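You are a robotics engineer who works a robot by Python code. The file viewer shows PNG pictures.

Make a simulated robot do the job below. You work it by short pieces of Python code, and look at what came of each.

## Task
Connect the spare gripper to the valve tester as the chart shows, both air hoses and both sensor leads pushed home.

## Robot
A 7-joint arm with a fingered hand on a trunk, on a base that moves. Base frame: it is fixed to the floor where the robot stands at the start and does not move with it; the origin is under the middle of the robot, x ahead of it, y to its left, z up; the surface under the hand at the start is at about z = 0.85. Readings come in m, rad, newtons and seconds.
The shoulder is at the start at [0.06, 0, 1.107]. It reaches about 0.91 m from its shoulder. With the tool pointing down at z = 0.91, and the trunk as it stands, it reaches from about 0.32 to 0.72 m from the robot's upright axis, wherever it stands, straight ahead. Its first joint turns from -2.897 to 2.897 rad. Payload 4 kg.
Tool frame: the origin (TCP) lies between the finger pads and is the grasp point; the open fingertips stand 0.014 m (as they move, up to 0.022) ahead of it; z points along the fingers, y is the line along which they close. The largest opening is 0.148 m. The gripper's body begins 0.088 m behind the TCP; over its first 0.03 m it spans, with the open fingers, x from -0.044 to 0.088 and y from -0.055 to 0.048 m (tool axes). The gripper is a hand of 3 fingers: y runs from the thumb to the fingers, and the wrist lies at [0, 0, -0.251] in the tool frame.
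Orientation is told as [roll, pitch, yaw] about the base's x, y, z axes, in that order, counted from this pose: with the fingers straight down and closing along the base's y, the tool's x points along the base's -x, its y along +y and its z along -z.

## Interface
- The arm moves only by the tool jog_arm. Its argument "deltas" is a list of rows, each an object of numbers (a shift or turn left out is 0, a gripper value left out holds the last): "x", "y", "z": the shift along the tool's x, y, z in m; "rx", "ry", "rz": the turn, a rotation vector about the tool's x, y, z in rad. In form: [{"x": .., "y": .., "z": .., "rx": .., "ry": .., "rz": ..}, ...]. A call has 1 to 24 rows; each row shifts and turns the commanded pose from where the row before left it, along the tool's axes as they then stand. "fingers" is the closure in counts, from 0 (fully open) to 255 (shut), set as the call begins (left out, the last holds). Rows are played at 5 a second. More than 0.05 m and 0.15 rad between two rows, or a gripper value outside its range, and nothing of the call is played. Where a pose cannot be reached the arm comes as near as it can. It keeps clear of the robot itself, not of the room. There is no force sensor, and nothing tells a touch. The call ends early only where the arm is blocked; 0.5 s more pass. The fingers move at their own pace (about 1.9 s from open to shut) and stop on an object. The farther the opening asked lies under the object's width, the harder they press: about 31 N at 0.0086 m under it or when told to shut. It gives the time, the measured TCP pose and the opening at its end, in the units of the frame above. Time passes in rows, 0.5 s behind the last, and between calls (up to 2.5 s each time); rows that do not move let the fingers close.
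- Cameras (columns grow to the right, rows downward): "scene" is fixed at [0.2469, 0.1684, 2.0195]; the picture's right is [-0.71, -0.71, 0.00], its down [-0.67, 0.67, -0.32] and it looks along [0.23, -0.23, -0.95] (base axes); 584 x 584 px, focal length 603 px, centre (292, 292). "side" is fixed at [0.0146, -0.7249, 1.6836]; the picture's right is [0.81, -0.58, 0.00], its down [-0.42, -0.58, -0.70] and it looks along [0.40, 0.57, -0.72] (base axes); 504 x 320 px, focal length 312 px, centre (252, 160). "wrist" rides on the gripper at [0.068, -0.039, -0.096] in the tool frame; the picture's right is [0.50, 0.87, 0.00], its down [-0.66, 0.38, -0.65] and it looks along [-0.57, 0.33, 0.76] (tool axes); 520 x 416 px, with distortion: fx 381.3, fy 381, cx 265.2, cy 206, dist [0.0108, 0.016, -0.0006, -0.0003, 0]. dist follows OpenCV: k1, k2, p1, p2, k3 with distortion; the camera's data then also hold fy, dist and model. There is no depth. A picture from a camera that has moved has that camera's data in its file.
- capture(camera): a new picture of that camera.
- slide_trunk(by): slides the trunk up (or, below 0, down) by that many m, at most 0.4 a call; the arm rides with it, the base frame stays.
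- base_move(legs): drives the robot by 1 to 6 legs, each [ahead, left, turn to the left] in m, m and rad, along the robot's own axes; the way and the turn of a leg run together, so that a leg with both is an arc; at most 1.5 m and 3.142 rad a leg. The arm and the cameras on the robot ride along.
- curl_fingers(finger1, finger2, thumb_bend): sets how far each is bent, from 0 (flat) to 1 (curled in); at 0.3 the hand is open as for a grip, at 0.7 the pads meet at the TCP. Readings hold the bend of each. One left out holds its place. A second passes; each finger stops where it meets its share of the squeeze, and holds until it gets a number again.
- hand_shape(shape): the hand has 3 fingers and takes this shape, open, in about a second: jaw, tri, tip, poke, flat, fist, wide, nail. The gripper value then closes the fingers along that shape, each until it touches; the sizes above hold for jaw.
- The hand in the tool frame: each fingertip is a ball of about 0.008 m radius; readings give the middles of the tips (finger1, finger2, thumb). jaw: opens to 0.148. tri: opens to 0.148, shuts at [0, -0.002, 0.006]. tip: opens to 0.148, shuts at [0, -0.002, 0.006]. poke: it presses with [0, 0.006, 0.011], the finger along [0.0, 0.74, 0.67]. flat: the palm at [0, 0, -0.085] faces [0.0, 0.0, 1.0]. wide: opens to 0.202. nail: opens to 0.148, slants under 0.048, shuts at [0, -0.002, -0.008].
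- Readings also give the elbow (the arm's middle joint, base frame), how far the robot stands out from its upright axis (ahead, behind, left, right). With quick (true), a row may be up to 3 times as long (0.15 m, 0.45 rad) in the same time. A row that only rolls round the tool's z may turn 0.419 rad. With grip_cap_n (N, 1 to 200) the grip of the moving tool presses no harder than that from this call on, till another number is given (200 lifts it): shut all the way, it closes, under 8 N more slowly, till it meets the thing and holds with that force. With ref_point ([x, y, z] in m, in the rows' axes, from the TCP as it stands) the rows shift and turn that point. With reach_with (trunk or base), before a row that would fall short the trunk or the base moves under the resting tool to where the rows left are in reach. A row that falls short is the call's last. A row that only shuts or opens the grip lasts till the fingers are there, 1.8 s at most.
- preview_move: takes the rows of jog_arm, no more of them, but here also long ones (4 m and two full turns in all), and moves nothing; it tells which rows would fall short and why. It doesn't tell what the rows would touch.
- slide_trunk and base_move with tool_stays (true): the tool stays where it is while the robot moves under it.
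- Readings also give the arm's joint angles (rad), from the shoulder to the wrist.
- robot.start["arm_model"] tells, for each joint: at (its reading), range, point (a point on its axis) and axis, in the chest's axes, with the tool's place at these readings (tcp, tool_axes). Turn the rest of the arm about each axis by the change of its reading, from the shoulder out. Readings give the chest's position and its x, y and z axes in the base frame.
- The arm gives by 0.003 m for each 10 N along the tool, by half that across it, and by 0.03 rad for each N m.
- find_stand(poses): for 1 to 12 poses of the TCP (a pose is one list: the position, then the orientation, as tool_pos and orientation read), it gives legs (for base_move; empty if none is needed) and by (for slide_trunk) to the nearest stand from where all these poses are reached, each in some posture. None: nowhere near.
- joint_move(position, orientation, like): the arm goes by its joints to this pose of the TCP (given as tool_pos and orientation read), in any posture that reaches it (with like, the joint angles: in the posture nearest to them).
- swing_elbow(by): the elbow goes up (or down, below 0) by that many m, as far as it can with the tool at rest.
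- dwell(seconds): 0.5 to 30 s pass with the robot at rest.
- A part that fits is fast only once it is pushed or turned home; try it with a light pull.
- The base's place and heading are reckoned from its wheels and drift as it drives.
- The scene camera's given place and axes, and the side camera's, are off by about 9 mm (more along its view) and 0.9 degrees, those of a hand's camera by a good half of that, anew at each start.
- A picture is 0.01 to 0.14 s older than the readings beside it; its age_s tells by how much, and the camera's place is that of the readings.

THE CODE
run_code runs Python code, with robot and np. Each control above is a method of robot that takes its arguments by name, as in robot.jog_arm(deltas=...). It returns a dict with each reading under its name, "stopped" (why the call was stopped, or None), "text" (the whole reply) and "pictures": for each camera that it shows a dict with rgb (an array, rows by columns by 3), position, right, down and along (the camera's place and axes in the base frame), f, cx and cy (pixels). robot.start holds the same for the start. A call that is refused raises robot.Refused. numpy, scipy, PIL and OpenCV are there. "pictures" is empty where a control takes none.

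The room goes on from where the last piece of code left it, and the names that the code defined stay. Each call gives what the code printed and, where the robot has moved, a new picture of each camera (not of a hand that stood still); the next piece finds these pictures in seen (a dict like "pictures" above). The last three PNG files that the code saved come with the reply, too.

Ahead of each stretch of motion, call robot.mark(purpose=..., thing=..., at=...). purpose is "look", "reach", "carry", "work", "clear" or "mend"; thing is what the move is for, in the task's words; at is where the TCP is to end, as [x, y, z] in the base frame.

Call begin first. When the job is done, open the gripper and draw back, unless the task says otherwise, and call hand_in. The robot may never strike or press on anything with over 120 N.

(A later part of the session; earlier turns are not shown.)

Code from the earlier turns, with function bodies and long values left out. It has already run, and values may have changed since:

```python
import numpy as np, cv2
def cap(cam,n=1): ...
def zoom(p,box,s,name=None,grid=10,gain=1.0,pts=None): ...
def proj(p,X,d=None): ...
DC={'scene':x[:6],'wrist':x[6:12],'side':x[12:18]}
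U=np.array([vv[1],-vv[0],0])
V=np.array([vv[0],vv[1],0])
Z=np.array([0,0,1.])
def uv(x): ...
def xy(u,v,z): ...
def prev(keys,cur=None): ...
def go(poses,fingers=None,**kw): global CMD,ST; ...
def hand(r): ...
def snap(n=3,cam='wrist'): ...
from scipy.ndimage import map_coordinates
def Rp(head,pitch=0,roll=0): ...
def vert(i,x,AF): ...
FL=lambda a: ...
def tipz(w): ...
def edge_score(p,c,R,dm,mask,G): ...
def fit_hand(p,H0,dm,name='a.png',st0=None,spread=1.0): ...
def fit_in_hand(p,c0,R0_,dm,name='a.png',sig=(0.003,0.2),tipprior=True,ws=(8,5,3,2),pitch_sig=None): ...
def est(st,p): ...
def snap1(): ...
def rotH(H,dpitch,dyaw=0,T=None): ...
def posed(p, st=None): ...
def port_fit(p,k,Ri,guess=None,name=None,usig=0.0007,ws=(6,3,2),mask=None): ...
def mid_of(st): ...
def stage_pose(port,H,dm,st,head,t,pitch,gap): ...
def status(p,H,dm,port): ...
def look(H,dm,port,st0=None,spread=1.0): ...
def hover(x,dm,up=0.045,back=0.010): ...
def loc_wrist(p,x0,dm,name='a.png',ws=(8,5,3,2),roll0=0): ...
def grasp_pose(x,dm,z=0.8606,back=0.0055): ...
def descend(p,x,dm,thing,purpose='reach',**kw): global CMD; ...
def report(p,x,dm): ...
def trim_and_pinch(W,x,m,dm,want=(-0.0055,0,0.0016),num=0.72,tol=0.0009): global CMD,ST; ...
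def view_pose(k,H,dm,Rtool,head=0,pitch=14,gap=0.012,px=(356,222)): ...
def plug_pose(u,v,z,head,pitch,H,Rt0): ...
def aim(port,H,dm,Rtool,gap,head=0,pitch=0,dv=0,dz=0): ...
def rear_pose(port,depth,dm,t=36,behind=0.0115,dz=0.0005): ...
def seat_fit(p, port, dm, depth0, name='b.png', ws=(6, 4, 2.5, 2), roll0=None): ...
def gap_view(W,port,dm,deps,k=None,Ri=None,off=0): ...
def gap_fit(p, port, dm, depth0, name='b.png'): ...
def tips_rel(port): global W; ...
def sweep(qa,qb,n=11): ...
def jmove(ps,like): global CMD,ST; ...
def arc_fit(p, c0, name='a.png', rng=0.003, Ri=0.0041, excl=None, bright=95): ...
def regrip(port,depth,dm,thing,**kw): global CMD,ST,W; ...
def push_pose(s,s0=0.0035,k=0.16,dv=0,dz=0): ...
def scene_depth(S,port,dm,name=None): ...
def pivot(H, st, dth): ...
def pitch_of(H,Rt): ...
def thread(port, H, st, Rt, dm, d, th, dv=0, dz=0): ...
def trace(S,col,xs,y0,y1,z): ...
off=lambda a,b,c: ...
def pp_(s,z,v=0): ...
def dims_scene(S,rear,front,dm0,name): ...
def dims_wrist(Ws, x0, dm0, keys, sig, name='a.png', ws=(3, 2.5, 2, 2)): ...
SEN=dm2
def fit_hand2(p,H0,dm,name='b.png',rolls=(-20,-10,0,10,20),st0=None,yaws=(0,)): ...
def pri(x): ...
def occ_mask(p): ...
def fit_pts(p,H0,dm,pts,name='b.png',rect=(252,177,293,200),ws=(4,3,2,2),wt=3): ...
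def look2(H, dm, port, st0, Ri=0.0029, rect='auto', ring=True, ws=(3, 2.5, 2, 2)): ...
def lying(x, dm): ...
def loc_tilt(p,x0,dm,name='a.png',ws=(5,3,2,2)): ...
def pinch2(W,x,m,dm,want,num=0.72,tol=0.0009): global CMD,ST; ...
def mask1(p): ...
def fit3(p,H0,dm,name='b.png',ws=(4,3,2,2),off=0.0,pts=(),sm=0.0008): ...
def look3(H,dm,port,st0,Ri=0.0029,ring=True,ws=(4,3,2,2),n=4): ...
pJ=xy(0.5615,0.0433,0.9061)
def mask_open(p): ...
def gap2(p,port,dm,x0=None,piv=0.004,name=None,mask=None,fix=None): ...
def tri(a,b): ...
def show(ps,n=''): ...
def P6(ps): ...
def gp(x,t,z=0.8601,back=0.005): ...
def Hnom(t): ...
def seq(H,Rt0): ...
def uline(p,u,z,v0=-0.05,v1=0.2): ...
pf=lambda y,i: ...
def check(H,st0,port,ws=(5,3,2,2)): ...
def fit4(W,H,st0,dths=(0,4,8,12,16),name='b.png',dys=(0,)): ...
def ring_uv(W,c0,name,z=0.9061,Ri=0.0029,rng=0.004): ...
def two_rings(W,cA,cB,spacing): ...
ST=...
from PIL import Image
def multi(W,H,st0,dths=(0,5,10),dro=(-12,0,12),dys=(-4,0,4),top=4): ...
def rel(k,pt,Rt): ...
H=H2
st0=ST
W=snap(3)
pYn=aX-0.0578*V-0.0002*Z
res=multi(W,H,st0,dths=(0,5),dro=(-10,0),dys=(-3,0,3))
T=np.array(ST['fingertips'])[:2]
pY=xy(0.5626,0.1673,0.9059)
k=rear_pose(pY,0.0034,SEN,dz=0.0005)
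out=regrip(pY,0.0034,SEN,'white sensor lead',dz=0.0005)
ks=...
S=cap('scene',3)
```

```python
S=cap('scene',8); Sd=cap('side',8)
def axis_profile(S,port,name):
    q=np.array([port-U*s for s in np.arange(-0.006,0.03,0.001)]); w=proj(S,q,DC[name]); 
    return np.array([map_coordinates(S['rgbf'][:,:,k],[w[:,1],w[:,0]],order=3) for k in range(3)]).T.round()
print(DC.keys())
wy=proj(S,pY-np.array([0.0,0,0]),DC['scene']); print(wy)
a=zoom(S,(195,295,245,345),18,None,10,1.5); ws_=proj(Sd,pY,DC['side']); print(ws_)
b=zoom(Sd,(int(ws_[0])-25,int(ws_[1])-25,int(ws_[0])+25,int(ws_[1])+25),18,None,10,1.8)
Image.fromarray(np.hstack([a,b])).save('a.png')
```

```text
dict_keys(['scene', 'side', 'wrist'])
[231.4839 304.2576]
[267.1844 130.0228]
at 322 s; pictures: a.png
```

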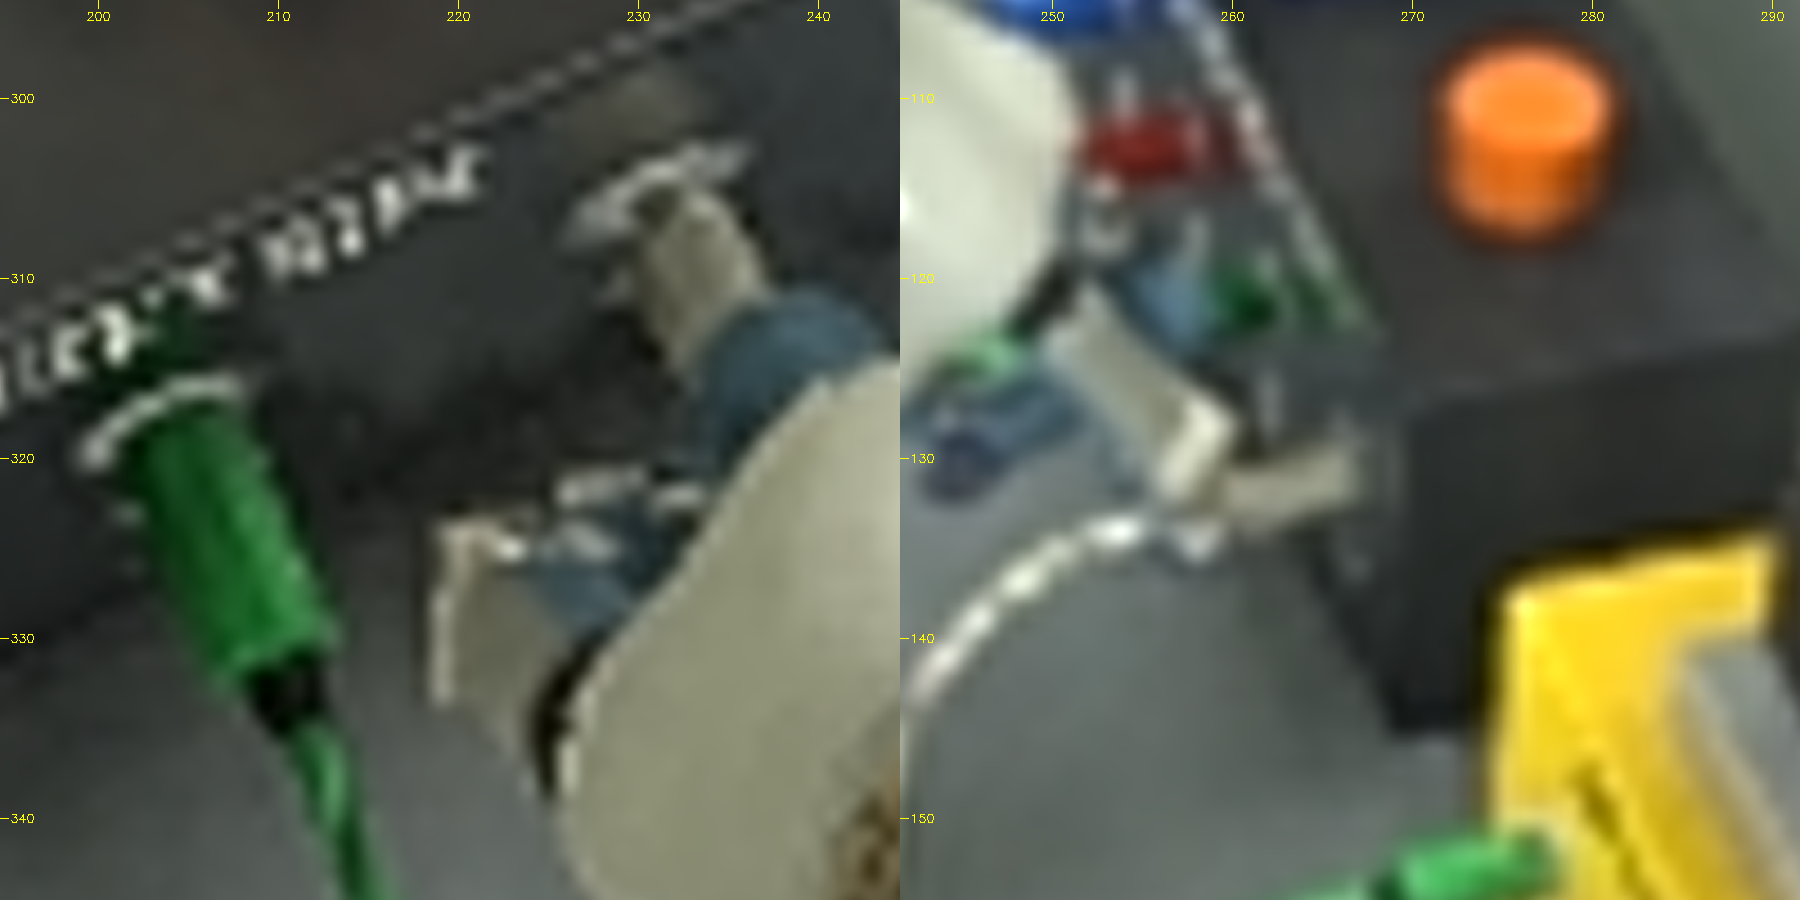

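```python
def ov(S,cam,port,gap,bx,sc=18,gain=1.6):
    b=zoom(S,bx,sc,None,10,gain); c=port-U*(gap+SEN['L']/2); R=Rp(0)
    for i in range(8):
        for a_,b_ in (((i,1),(i,-1)),((i,1),((i+1)%8,1)),((i,-1),((i+1)%8,-1))):
            if a_[1]!=b_[1] and i%2: continue
            q=proj(S,np.array([c+R@vert(j,s*SEN['L']/2,SEN['AF']) for j,s in (a_,b_)]),DC[cam]); q=((q-bx[:2]+.5)*sc-.5).astype(int); cv2.line(b,tuple(map(int,q[0])),tuple(map(int,q[1])),(255,0,255),1)
    an=np.linspace(0,2*np.pi,40); q=proj(S,port+0.0099*(np.outer(np.cos(an),V)+np.outer(np.sin(an),Z)),DC[cam]); q=((q-bx[:2]+.5)*sc-.5).astype(np.int32); cv2.polylines(b,[q],True,(0,255,255),1)
    return b
pYt=xy(0.5615,0.1685,0.906); pXt=xy(0.5615,0.2264,0.906); pJt=xy(0.5615,0.0431,0.906)
print(uv(pJ))
ims=[]
for cam,P_ in (('scene',S),('side',Sd)):
    row=[]
    for port in (pYt,pXt if cam=='scene' else pJt):
        w=proj(P_,port-U*0.012,DC[cam]); h=16 if cam=='scene' else 10; bx=np.array([int(w[0])-h,int(w[1])-h,int(w[0])+h,int(w[1])+h]); row.append(ov(P_,cam,port,0.002,tuple(bx),640/(2*h)))
    ims.append(np.hstack(row))
Image.fromarray(np.vstack(ims)).save('a.png')
```

```text
[0.5615 0.0433 0.9061]
at 322 s; pictures: a.png
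```

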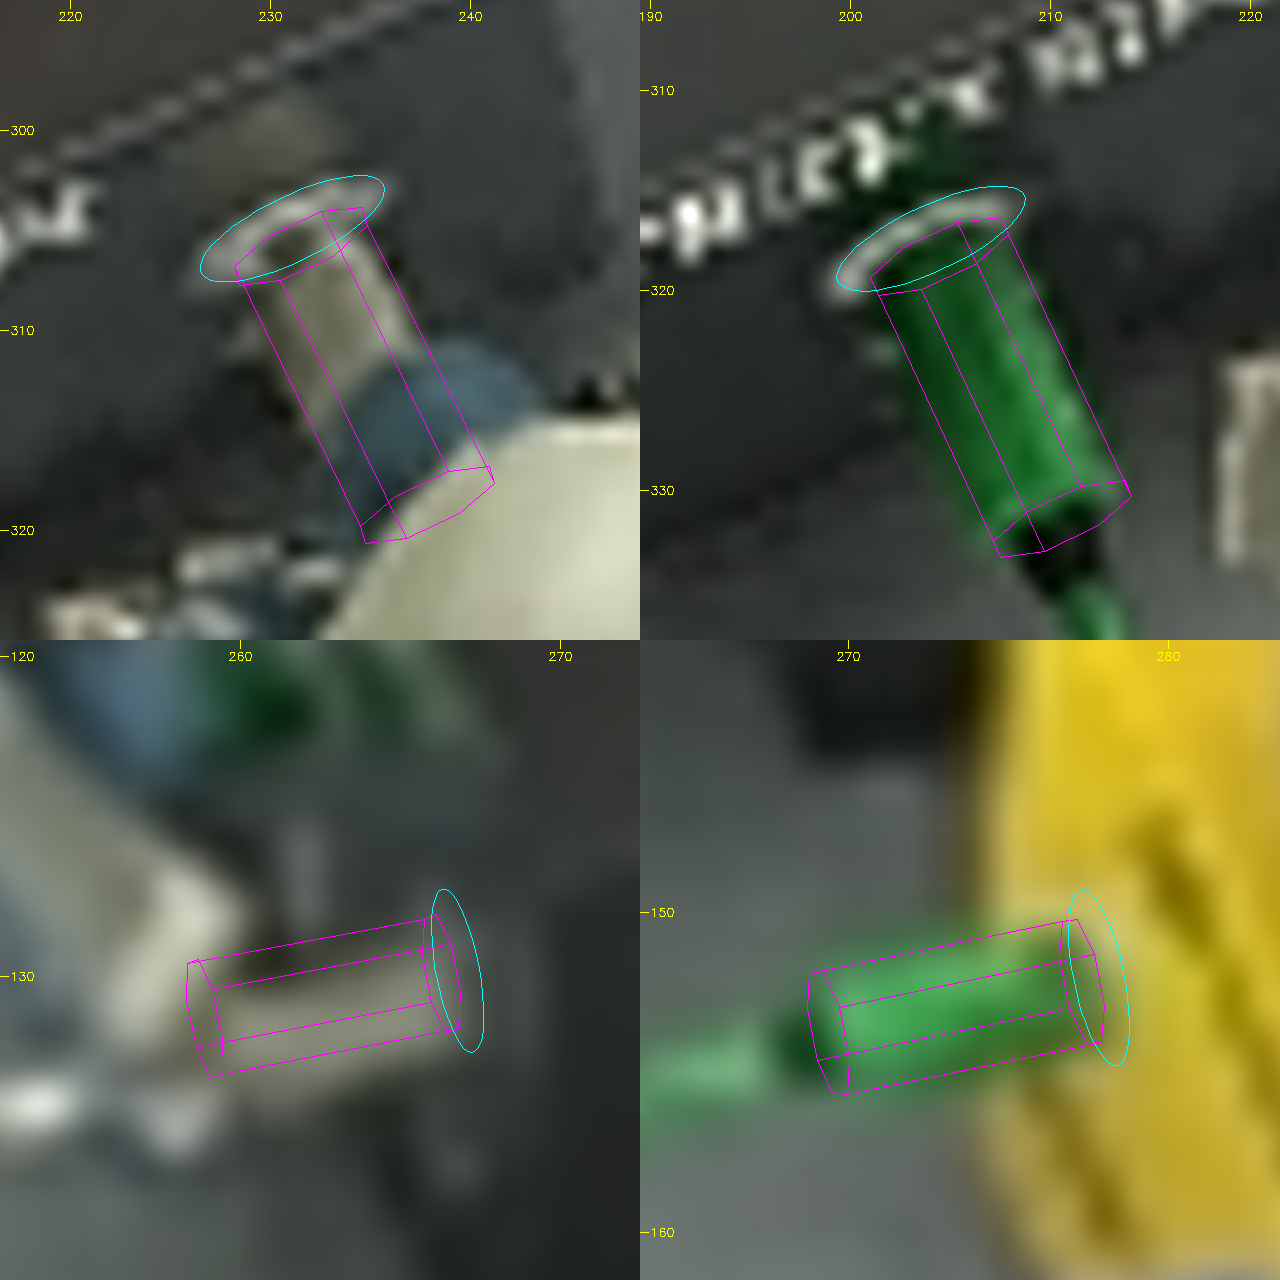

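```python
ks=[pp_(20,4.5,-0.2),pp_(20.5,5.8,0),pp_(21,6.2,0),pp_(21,6.2,0)]
robot.mark(purpose='work',thing='white sensor lead',at=FL(ks[-1][0]))
r=go(ks); CMD=ks[-1]; hand(ST); m=tips_rel(pY)
def both(port,name='a.png',gap=0.002):
    S=cap('scene',4); Sd=cap('side',4); ims=[]
    for cam,P_ in (('scene',S),('side',Sd)):
        w=proj(P_,port-U*0.012,DC[cam]); h=16 if cam=='scene' else 10; bx=(int(w[0])-h,int(w[1])-h,int(w[0])+h,int(w[1])+h); ims.append(ov(P_,cam,port,gap,bx,640/(2*h)))
    Image.fromarray(np.hstack(ims)).save(name); return S,Sd
S,Sd=both(pYt); zoom(W,(170,70,410,250),4,'b.png',20,1.5)
```

```text
t 322.8 stopped None tcp [0.5194 0.1677 0.9154] err mm [-6.4  0.2  0.6] rot [-0.0002  0.0054  0.0028] q [0.4, 0.213, 0.874, 1.962, -0.887, 0.757, 1.333]
width 0.0369 bend [0.7, 0.7, 1.0] tips [[0.0081, 0.0014, 0.0061], [-0.0095, 0.0025, 0.0058], [-0.0002, 0.0278, -0.0378]]
tips - port [[-38.2, 8.6, 5.8], [-37.4, -9.0, 6.6]] tip y 1.9
at 323 s; pictures: scene, wrist, side, a.png, b.png
```

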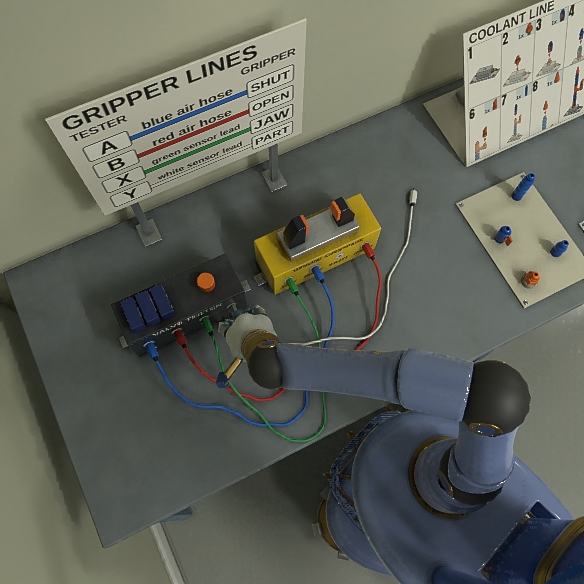

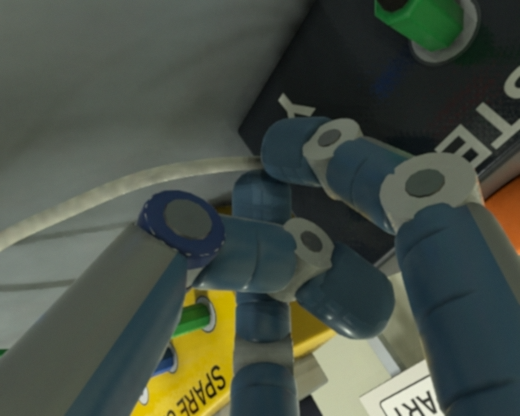

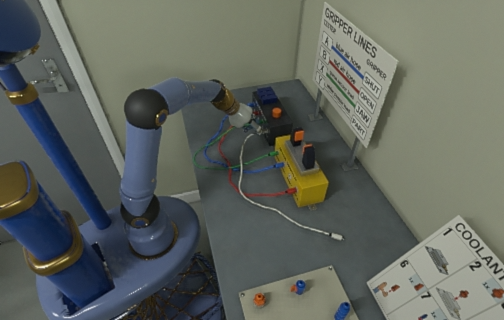

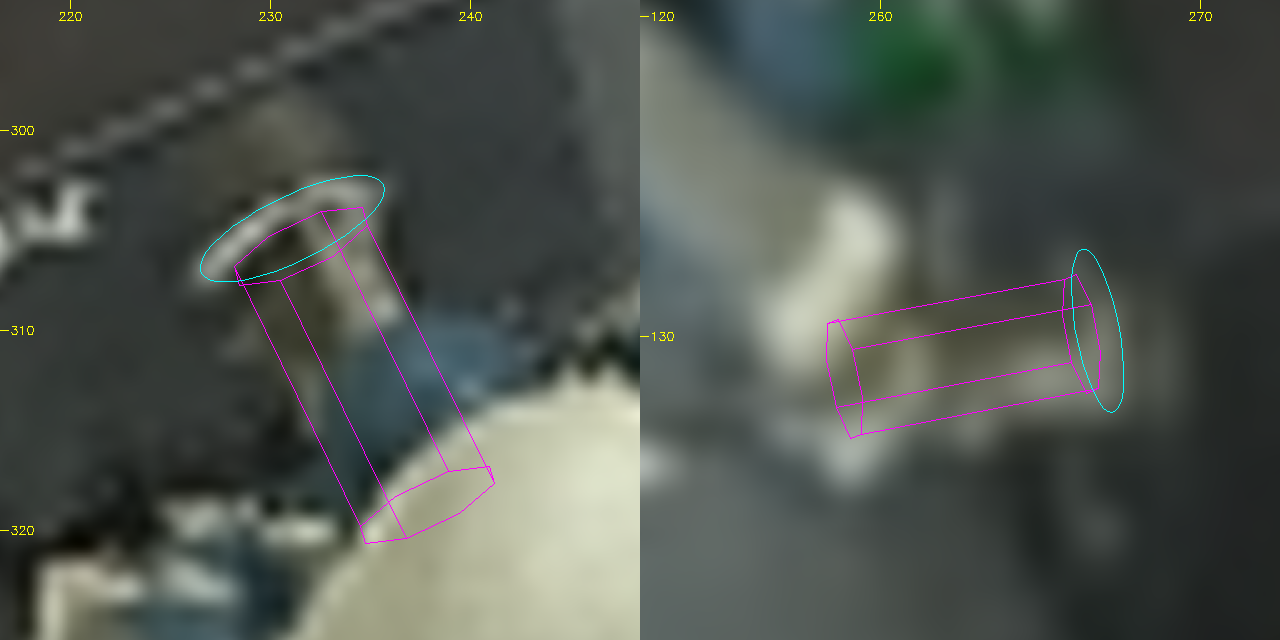

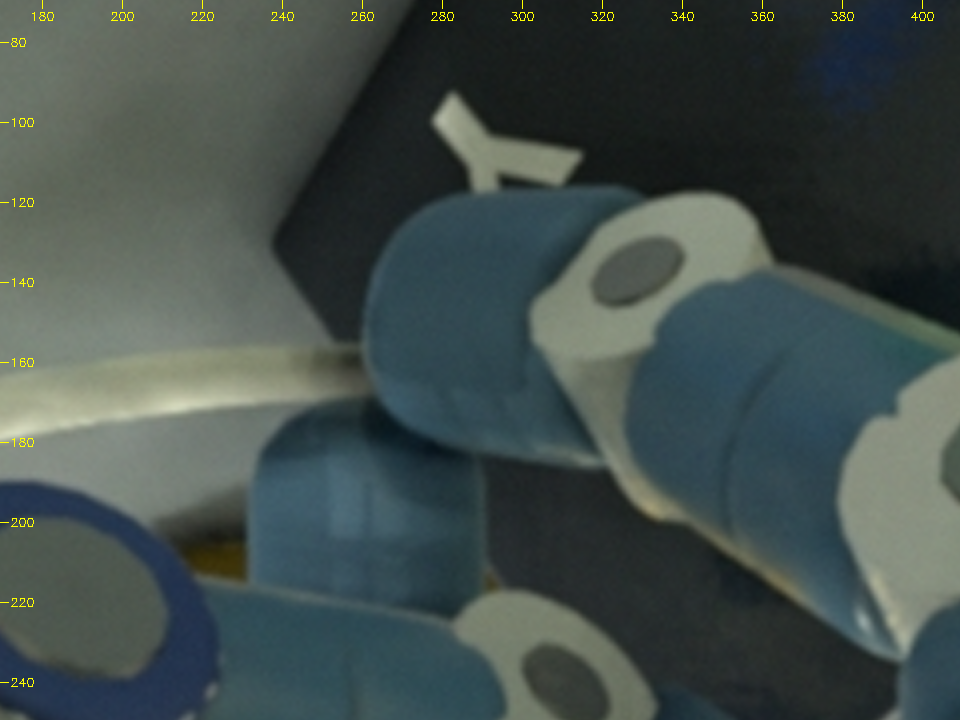

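```python
ks=[pp_(22.5,5.2,0),pp_(22.5,5.0,0)]
robot.mark(purpose='work',thing='white sensor lead',at=FL(ks[-1][0]))
r=go(ks); CMD=ks[-1]; m=tips_rel(pY)
ks=[pp_(17,4.5,0),pp_(12.5,4.0,0),pp_(8.5,4.0,0),pp_(8.5,4.0,0)]
robot.mark(purpose='work',thing='white sensor lead',at=FL(ks[-1][0]))
r=go(ks); CMD=ks[-1]; hand(ST); m=tips_rel(pY)
S,Sd=both(pYt); zoom(W,(170,70,410,250),4,'b.png',20,1.5)
```

```text
t 323.3 stopped None tcp [0.5184 0.1683 0.9148] err mm [-8.8  0.8  1.2] rot [-0.0002  0.0054  0.0028] q [0.396, 0.218, 0.873, 1.96, -0.894, 0.757, 1.34]
tips - port [[-38.5, 9.5, 4.9], [-39.4, -7.8, 5.6]] tip y 1.2
t 324.6 stopped None tcp [0.5123 0.1669 0.9136] err mm [-0.9 -0.5  1. ] rot [-0.0002 -0.0016 -0.0003] q [0.394, 0.19, 0.873, 1.99, -0.89, 0.744, 1.358]
width 0.0355 bend [0.7, 0.71, 1.0] tips [[0.0072, 0.0044, 0.0064], [-0.0061, 0.0025, 0.005], [-0.0002, 0.0278, -0.0378]]
tips - port [[-42.5, 7.3, 5.5], [-44.8, -6.0, 5.4]] tip y 3.4
at 325 s; pictures: scene, wrist, side, a.png, b.png
```

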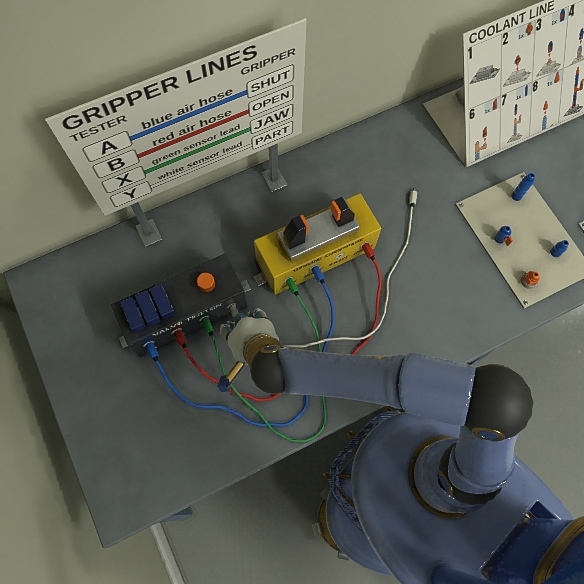

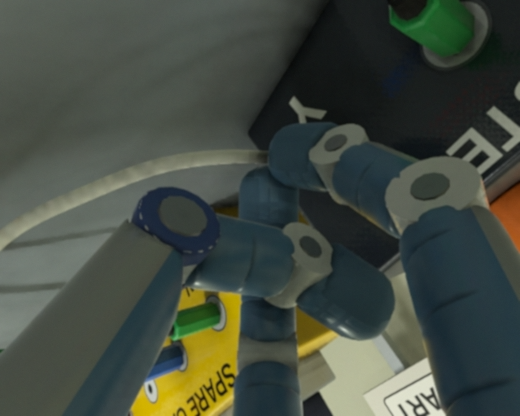

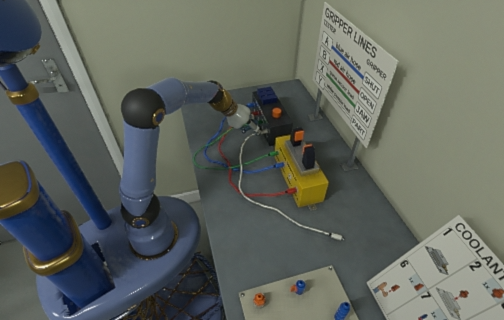

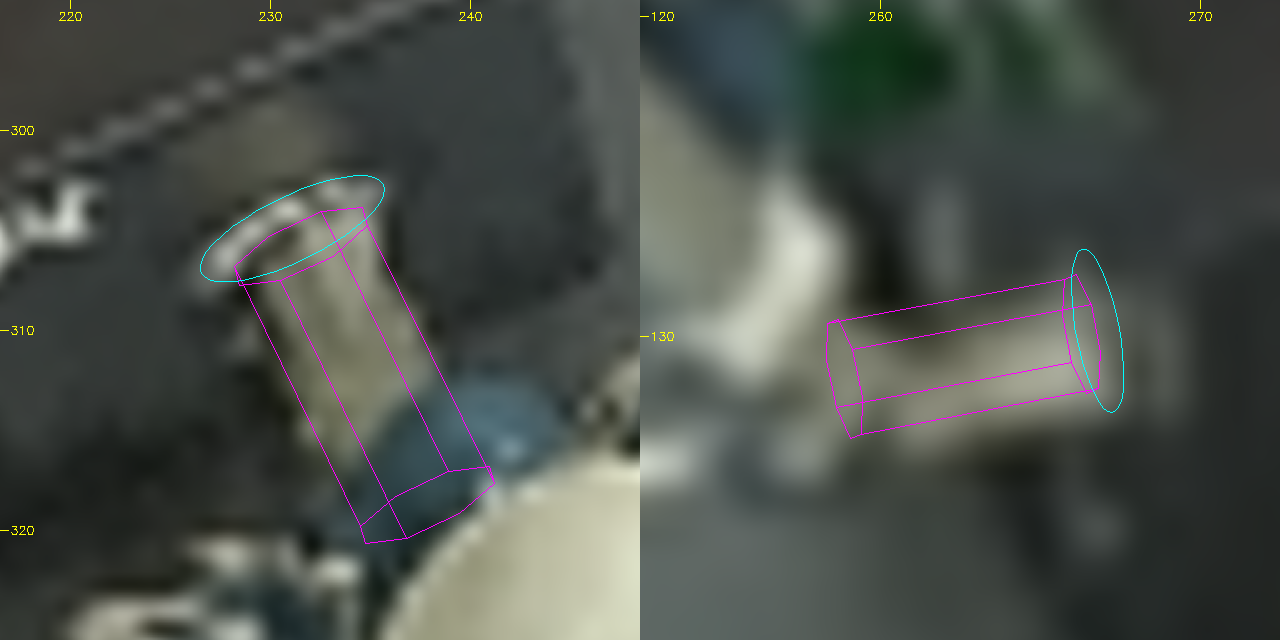

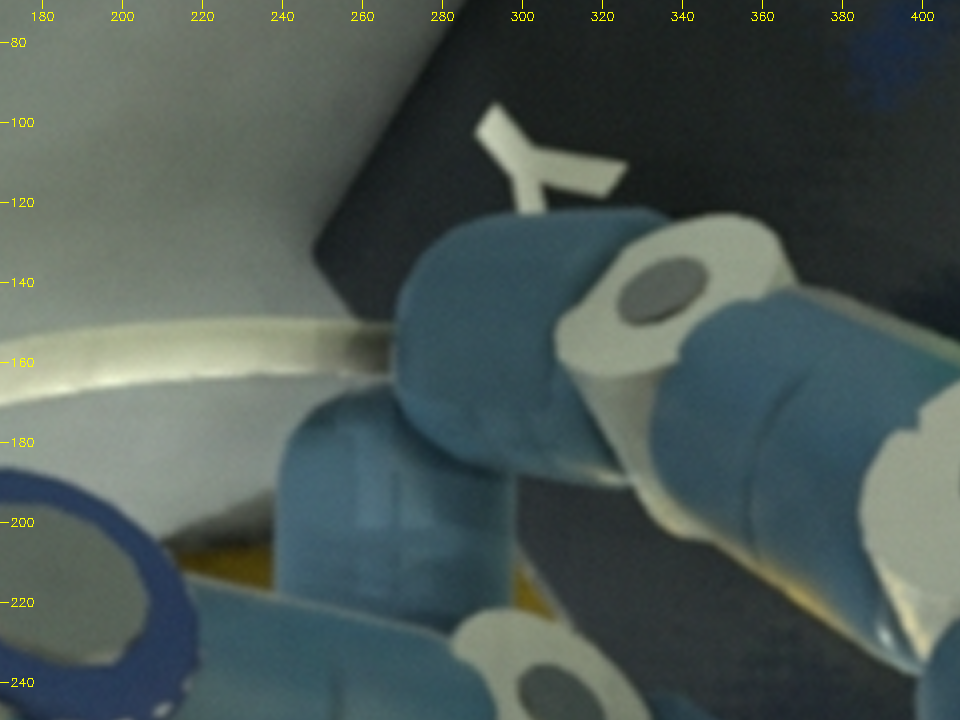

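```python
robot.mark(purpose='clear',thing='white sensor lead',at=FL(CMD[0]))
ST=robot.curl_fingers(finger1=0.61,finger2=0.61); hand(ST)
W=snap(4); x=gap_fit(W,pY,SEN,0.008)
zoom(W,(200,80,400,230),5,'a.png',20,1.5)
```

```text
width 0.0366 bend [0.61, 0.61, 1.0] tips [[0.0226, 0.0122, 0.0058], [-0.0209, 0.0126, 0.0063], [-0.0002, 0.0278, -0.0378]]
depth mm 7.3 of 10.2 dv,dz [0.1 0.5] head,pitch,roll [-0.3  2.6 25. ] rms 0.65 113 score 2.81
GAP mm 3.5 +- 0.4 dv,dz [0.5 0.7] head,pitch [-0.1  2.3] ring pts 18 rms 0.73
at 326 s; pictures: scene, wrist, side, b.png, a.png
```

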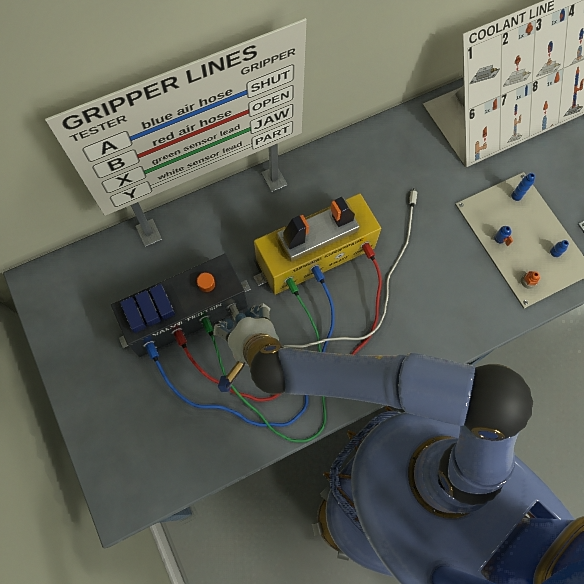

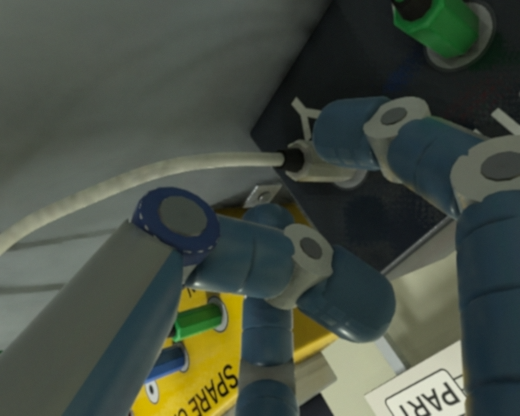

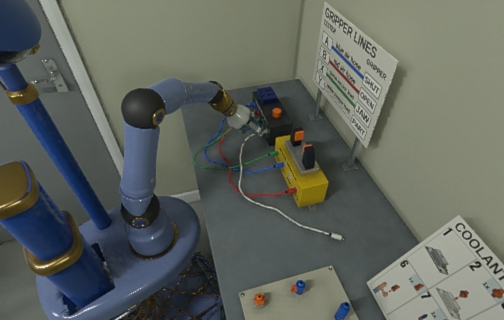

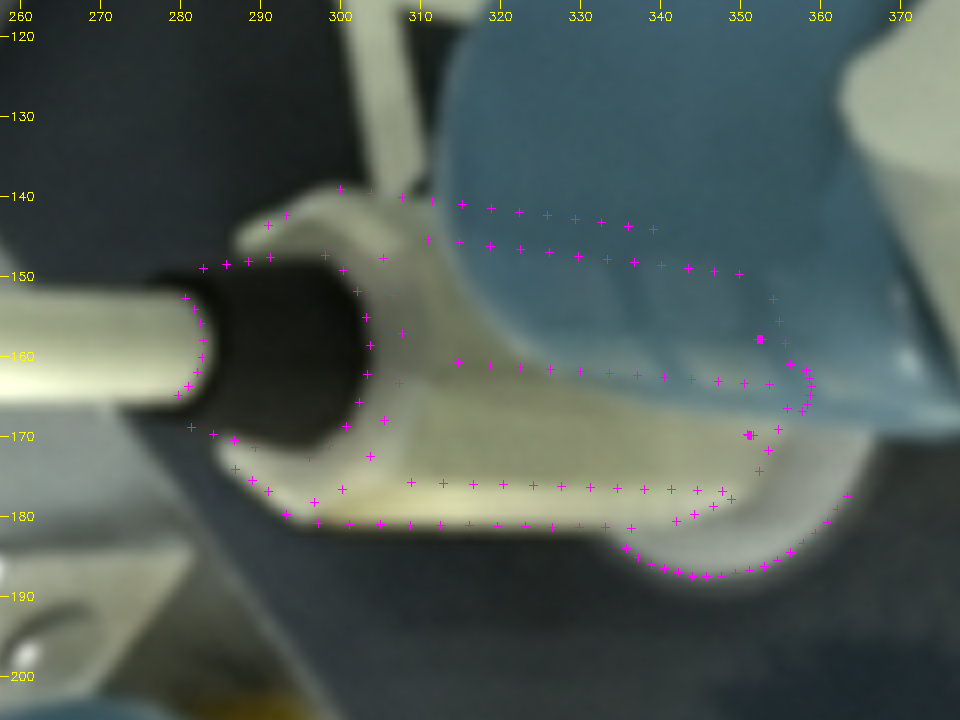

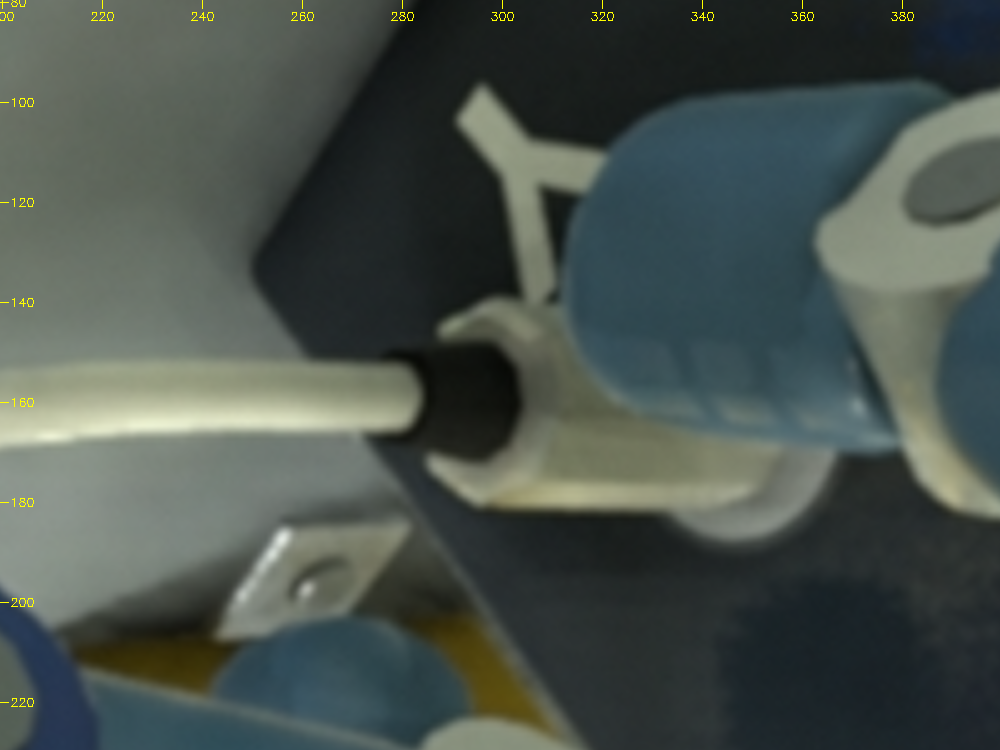

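```python
xg=gap_fit(W,xy(0.5626,0.2252,0.906),SEN,0.008,name='c.png')
```

```text
depth mm 9.1 of 10.2 dv,dz [0.3 0.6] head,pitch,roll [-1.3  3.4 41.3] rms 0.56 122 score 1.74
GAP mm 1.7 +- 0.2 dv,dz [0.3 0.8] head,pitch [-1.3  3.3] ring pts 49 rms 0.63
at 326 s; pictures: c.png
```

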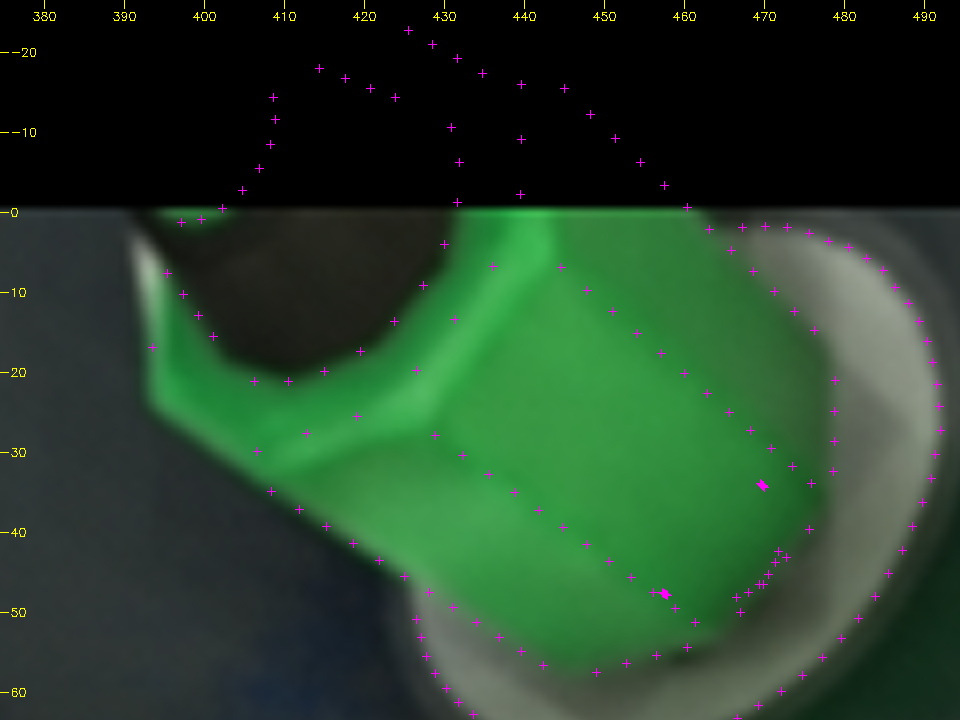

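```python
ims=[]
for fix in (None,0.0017,0.0035):
    x2_,b=gap2(W,pY,SEN,x0=x,fix=fix); ims.append(b)
Image.fromarray(np.vstack(ims)).save('a.png')
```

```text
GAP mm 3.2 +- 0.5 dv,dz [0.5 0.7] head,pitch,roll [ 0.1  2.3 25.4] ring pts 34 rms 0.538 123
GAP mm 1.7 +- 0.0 dv,dz [0.5 0.7] head,pitch,roll [ 1.4  3.8 26.1] ring pts 34 rms 0.637 153
GAP mm 3.5 +- 0.0 dv,dz [0.5 0.7] head,pitch,roll [-0.2  2.  25.4] ring pts 34 rms 0.481 153
at 326 s; pictures: a.png
```

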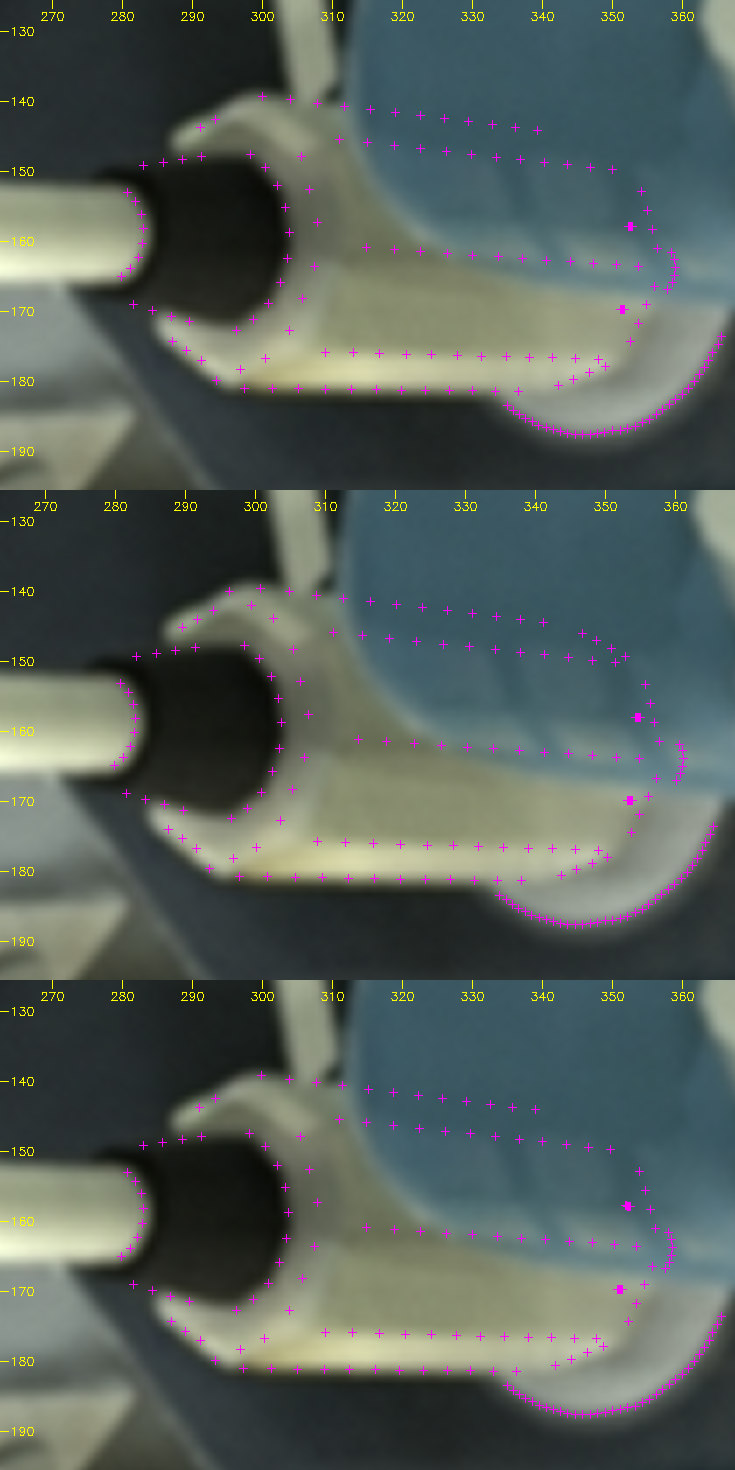

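```python
pt,Rt=est(ST,W); print(uv(pt),uv(CMD[0]))
k=(CMD[0]-Z*0.0063-U*0.0005-V*0.0002,CMD[1])
robot.mark(purpose='work',thing='white sensor lead',at=FL(k[0]))
r=go([(CMD[0]-Z*0.004,CMD[1]),k])
ST=robot.curl_fingers(finger1=0.715,finger2=0.715); hand(ST); m=tips_rel(pY); zoom(W,(170,70,410,250),4,'b.png',20,1.5)
```

```text
[0.5131 0.1672 0.913 ] [0.5133 0.1675 0.9126]
t 326.2 stopped None tcp [0.5118 0.1671 0.9069] err mm [-1.  -0.2  0.6] rot [-0.0002  0.0014 -0.0022] q [0.384, 0.199, 0.862, 2.005, -0.913, 0.735, 1.384]
width 0.0369 bend [0.7, 0.7, 1.0] tips [[0.0074, 0.0033, 0.0063], [-0.0088, 0.0033, 0.006], [-0.0001, 0.0279, -0.0388]]
tips - port [[-42.7, 7.2, -1.7], [-42.9, -9.0, -1.6]] tip y 3.3
at 327 s; pictures: scene, wrist, side, b.png
```

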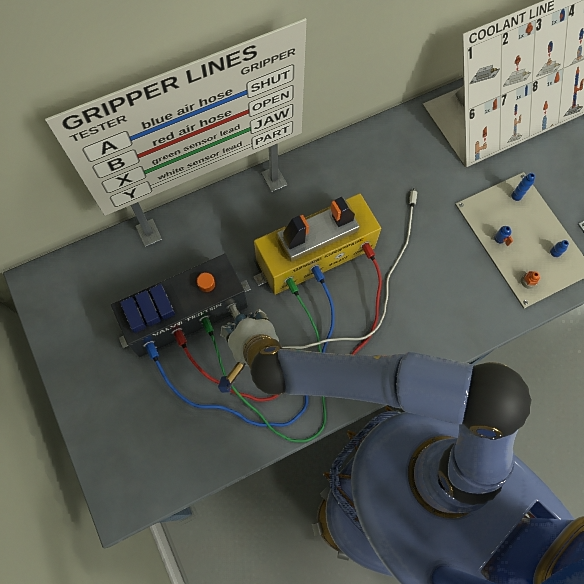

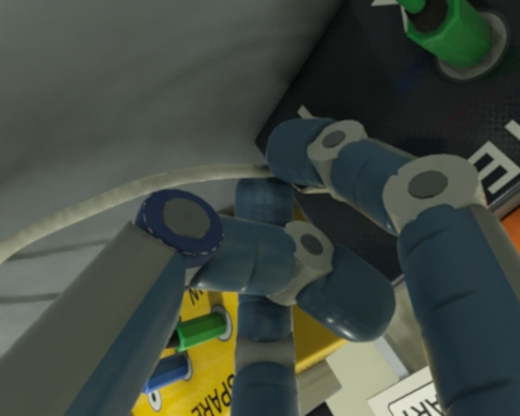

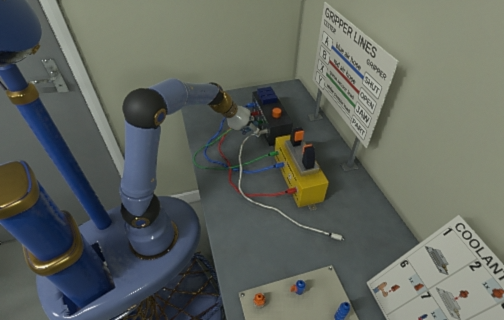

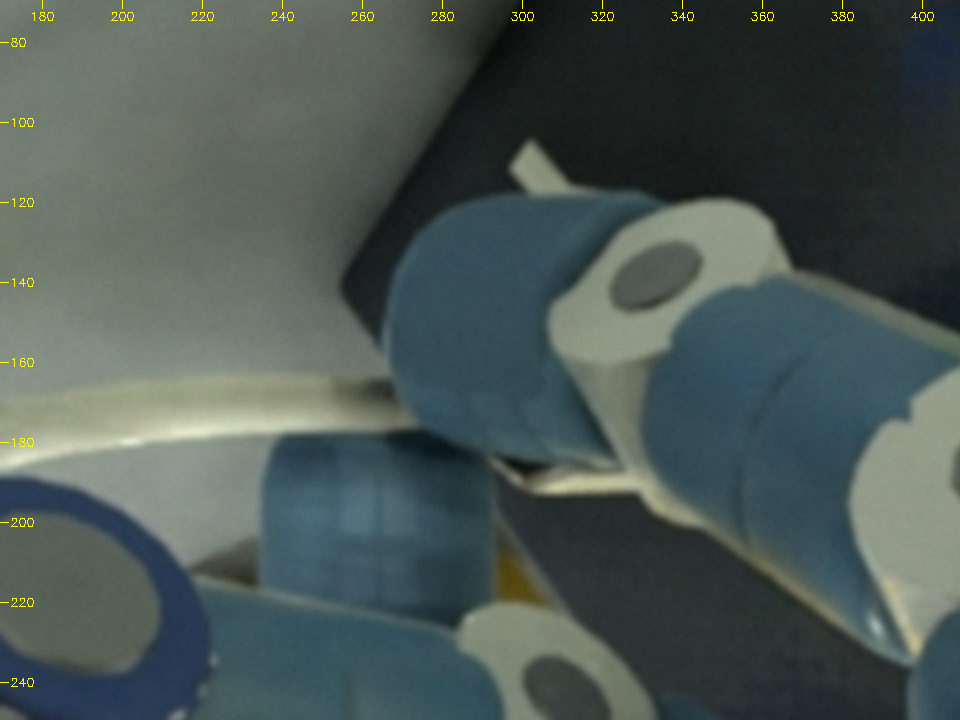

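```python
N0=CMD
ks=[pp_(3,1.0,0.4),pp_(7,1.8,0.5),pp_(10,2.3,0.5),pp_(12.5,2.6,0.5),pp_(12.5,2.6,0.5)]
robot.mark(purpose='work',thing='white sensor lead',at=FL(ks[-1][0]))
r=go(ks); CMD=ks[-1]; hand(ST); m=tips_rel(pY); Wp=W
ks=[pp_(6,1.8,0.5),pp_(2,1.4,0.5),pp_(-2,1.4,0.5),pp_(-2,1.4,0.5)]
robot.mark(purpose='work',thing='white sensor lead',at=FL(ks[-1][0]))
r=go(ks); CMD=ks[-1]; hand(ST); m=tips_rel(pY)
S,Sd=both(pYt); Image.fromarray(np.hstack([zoom(Wp,(220,110,380,230),5,None,20,1.5),zoom(W,(220,110,380,230),5,None,20,1.5)])).save('b.png')
```

```text
t 328.7 stopped None tcp [0.5174 0.1704 0.909 ] err mm [-7.9  2.6  0.1] rot [-0.0002  0.0044  0.0028] q [0.379, 0.222, 0.857, 1.974, -0.911, 0.747, 1.365]
width 0.0378 bend [0.7, 0.7, 1.0] tips [[0.0082, 0.0016, 0.0056], [-0.008, 0.0015, 0.0051], [0.0001, 0.0279, -0.0402]]
tips - port [[-40.8, 10.3, -0.5], [-41.1, -5.9, -0.2]] tip y 1.6
t 330.0 stopped None tcp [0.5124 0.1694 0.9077] err mm [1.6 1.6 0. ] rot [ 0.0008 -0.0006 -0.0023] q [0.374, 0.197, 0.857, 2.002, -0.913, 0.737, 1.386]
width 0.0374 bend [0.7, 0.7, 1.0] tips [[0.0073, 0.0006, 0.0047], [-0.0085, 0.0013, 0.0054], [0.0001, 0.0278, -0.0382]]
tips - port [[-46.7, 8.3, -1.8], [-45.7, -7.5, -2.0]] tip y 0.9
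at 330 s; pictures: scene, wrist, side, a.png, b.png
```

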